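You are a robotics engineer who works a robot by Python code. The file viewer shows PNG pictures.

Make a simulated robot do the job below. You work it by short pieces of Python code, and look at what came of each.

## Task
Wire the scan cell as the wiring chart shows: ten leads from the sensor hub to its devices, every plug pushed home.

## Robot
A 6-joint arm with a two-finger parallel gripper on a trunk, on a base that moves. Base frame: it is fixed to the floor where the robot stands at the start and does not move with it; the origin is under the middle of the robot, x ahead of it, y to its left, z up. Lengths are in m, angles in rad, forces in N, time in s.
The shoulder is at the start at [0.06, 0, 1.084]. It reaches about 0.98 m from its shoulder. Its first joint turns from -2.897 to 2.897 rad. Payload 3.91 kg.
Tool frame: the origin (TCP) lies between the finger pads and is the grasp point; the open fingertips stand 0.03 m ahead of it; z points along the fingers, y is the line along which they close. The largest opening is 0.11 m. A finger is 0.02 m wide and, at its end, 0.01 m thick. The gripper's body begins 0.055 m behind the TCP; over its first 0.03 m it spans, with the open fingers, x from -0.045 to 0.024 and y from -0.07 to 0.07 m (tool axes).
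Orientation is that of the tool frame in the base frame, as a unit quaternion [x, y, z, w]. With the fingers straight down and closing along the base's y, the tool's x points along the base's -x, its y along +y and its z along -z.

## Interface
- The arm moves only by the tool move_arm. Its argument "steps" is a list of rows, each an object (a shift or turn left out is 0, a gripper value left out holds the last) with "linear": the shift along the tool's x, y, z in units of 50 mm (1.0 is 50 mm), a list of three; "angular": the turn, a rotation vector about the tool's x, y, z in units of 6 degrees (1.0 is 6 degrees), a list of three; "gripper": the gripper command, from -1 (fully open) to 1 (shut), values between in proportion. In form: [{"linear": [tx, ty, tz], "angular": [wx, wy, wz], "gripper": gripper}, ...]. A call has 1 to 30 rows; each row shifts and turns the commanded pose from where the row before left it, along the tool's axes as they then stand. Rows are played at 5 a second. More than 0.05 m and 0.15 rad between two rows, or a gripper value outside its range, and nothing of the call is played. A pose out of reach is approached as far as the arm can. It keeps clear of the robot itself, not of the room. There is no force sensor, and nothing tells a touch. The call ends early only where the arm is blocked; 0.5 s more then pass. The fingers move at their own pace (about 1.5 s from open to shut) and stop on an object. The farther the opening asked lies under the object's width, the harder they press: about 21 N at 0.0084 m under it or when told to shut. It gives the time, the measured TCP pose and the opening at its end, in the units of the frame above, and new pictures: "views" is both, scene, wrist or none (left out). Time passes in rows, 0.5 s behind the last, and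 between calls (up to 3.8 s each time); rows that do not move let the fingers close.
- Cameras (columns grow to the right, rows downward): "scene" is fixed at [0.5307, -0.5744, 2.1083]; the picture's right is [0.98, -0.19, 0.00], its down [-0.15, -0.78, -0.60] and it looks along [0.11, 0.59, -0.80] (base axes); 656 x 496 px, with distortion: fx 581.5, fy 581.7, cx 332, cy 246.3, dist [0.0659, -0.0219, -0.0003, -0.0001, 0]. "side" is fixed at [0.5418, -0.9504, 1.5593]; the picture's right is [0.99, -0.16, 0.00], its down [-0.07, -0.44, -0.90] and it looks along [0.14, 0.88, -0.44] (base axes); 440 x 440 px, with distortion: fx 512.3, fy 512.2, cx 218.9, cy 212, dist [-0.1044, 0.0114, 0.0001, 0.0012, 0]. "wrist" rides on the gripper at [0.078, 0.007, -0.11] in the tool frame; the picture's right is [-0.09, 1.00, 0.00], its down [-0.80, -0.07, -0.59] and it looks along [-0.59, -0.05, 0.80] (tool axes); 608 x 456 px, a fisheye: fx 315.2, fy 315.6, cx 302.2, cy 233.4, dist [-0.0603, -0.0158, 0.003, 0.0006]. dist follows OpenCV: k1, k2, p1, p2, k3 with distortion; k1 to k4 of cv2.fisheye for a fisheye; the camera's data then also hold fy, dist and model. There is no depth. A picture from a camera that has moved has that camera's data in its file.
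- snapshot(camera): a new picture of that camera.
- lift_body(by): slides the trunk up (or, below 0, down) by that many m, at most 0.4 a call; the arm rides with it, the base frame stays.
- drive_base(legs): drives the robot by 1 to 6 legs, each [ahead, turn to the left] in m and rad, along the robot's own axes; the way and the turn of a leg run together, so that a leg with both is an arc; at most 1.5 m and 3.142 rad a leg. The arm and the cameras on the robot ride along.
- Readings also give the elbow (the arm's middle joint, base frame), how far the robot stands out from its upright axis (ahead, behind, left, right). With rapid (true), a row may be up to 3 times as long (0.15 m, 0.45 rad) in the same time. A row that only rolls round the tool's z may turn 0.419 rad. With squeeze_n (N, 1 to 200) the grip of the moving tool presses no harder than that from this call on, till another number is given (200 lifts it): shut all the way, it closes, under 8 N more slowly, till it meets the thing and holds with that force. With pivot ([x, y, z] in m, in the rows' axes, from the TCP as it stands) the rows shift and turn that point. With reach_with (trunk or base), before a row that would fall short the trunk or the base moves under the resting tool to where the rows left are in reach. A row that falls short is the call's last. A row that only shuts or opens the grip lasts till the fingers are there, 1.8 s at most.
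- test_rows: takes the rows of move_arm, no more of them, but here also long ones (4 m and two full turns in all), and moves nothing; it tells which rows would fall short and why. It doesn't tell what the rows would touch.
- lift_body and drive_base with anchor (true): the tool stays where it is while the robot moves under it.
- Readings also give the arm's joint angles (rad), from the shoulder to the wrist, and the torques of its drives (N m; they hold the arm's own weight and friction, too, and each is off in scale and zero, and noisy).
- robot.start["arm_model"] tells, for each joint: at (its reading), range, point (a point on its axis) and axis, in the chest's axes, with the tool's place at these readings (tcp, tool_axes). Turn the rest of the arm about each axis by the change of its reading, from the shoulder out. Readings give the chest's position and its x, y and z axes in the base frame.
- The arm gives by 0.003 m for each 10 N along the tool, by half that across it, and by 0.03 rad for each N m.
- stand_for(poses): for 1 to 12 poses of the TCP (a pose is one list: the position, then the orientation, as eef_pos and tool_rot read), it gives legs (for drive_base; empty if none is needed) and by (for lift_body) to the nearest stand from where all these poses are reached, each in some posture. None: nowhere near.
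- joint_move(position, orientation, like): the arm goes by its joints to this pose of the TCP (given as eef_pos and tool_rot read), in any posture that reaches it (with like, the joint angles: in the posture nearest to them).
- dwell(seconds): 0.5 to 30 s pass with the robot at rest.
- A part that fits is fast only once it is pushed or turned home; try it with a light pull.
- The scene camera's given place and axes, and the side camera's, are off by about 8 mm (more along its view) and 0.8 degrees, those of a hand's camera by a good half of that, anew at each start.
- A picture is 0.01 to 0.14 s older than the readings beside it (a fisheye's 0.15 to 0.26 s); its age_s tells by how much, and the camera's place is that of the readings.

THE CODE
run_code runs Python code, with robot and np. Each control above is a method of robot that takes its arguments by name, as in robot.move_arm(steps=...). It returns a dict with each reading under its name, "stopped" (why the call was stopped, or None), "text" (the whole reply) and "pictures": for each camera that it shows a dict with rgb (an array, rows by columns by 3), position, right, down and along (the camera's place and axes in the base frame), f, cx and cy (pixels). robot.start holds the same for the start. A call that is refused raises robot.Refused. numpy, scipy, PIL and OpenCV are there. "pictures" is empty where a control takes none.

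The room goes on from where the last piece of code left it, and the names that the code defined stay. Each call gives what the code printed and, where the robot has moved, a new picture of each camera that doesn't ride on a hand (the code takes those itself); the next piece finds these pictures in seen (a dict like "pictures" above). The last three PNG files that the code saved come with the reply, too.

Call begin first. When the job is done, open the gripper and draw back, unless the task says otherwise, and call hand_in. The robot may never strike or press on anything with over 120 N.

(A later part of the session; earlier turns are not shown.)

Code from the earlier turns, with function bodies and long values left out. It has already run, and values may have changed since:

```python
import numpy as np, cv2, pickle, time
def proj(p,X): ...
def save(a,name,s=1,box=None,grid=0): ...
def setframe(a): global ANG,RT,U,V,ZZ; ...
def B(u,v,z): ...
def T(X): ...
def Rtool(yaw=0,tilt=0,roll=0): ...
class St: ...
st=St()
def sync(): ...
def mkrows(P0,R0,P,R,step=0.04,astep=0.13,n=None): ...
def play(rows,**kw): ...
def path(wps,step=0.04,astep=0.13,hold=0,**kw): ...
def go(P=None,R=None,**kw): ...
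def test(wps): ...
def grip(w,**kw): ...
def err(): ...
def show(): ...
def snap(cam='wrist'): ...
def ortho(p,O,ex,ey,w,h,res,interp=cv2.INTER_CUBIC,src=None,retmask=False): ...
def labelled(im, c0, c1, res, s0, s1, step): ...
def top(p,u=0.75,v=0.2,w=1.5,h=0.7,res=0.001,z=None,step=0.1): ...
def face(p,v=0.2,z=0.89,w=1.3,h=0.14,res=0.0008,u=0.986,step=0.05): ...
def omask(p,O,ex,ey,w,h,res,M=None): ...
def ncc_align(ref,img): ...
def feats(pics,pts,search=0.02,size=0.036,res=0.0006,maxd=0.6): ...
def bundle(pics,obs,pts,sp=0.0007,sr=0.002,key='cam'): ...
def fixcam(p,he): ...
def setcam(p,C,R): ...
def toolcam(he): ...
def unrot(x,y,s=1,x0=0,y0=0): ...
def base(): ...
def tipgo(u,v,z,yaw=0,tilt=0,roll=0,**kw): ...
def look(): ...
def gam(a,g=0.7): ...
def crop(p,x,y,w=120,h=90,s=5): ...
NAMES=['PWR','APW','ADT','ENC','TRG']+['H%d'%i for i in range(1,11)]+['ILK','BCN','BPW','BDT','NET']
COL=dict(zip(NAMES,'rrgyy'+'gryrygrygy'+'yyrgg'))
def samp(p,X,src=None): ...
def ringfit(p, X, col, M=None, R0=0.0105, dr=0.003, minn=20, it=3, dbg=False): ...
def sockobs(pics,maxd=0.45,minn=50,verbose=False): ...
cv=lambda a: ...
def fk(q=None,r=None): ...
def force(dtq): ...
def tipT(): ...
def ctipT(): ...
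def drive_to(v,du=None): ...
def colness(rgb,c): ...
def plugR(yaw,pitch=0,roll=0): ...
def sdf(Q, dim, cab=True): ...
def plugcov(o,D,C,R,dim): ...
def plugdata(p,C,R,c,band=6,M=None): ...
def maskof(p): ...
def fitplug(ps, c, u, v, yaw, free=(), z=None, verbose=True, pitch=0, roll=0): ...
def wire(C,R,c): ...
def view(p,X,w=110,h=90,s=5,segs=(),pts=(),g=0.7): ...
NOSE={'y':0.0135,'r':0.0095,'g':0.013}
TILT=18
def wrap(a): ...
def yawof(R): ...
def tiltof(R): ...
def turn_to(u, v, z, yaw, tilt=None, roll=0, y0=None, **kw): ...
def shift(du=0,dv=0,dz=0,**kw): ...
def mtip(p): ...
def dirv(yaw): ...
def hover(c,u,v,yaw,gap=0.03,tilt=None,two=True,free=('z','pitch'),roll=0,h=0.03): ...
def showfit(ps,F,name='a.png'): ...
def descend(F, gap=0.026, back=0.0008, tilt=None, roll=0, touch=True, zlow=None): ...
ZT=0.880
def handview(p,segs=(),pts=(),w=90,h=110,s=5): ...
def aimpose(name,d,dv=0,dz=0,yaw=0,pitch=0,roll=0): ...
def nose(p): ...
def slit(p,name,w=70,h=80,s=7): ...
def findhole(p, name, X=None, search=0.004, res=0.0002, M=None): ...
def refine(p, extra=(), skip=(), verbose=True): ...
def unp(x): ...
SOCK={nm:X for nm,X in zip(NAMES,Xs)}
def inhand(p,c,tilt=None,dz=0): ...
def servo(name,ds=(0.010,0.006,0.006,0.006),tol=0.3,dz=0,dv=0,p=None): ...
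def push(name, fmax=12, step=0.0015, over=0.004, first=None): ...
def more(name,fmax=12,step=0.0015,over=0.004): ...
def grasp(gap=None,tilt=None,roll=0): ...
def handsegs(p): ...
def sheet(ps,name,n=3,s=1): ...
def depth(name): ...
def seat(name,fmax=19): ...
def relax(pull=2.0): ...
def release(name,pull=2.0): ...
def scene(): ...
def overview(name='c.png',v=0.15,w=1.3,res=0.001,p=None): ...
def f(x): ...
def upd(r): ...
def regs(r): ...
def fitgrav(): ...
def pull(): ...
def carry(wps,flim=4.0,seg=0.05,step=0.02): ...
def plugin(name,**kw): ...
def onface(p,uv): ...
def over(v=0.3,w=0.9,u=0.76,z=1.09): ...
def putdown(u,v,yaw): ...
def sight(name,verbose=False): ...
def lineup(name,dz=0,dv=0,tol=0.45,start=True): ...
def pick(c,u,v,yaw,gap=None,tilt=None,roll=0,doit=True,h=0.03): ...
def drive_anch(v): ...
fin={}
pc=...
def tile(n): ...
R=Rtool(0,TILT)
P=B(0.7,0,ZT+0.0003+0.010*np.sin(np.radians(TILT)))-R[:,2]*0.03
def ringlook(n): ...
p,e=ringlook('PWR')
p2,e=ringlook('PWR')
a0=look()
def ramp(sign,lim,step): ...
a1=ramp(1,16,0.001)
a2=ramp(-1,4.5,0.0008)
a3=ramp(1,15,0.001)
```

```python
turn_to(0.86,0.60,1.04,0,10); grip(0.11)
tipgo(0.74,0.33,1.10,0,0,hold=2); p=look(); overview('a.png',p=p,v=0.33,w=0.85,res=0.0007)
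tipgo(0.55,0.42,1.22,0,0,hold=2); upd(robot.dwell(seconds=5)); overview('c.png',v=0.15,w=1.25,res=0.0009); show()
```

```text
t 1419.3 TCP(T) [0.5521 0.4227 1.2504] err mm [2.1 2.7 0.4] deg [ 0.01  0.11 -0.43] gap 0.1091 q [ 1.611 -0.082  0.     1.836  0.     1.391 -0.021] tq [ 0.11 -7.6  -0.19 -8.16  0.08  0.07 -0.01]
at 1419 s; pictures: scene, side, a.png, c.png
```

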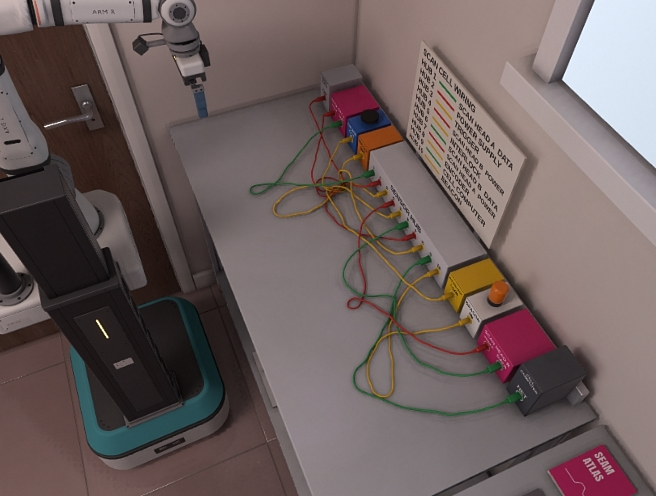

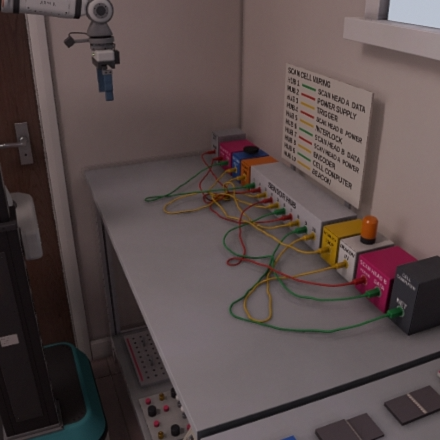

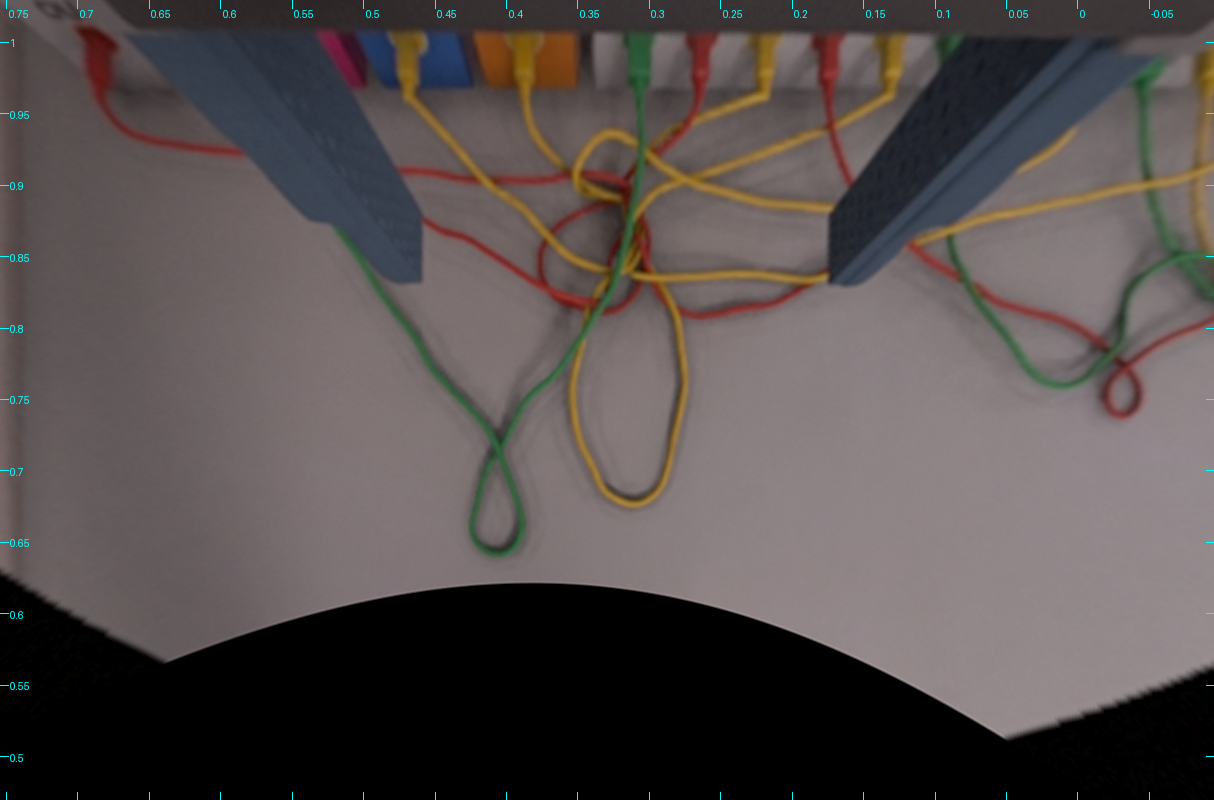

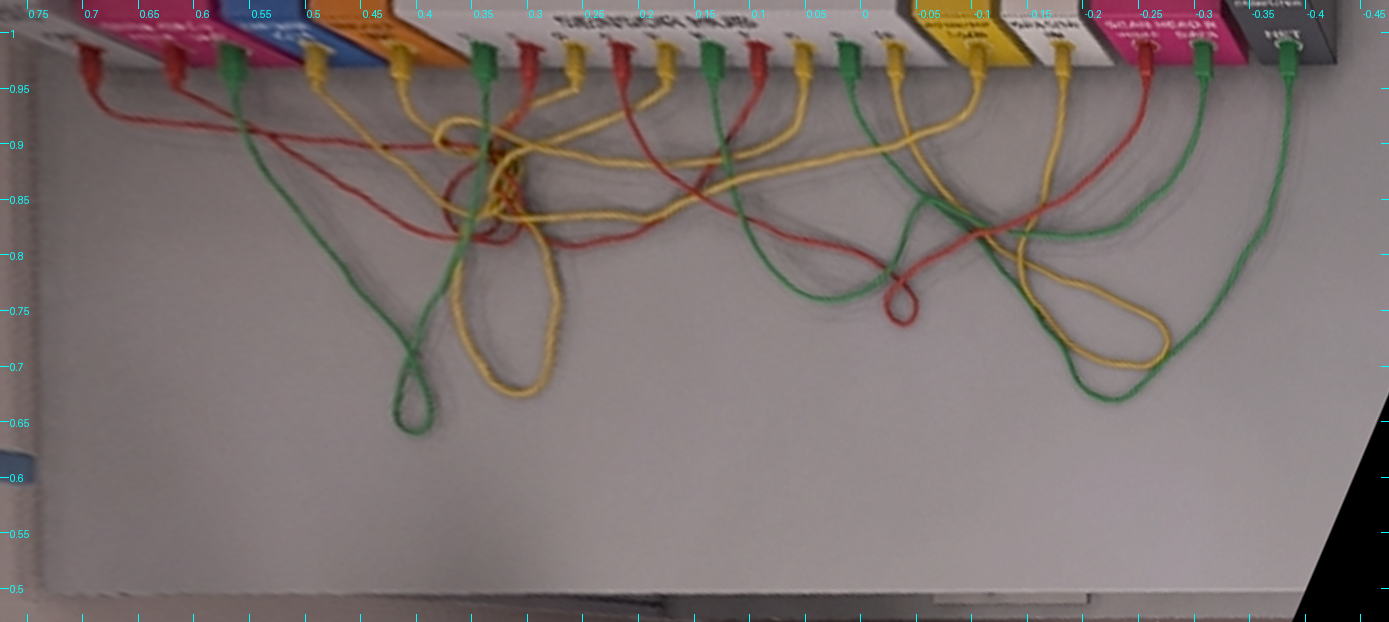

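Request:
hand_in()

```text
Handed in.
```

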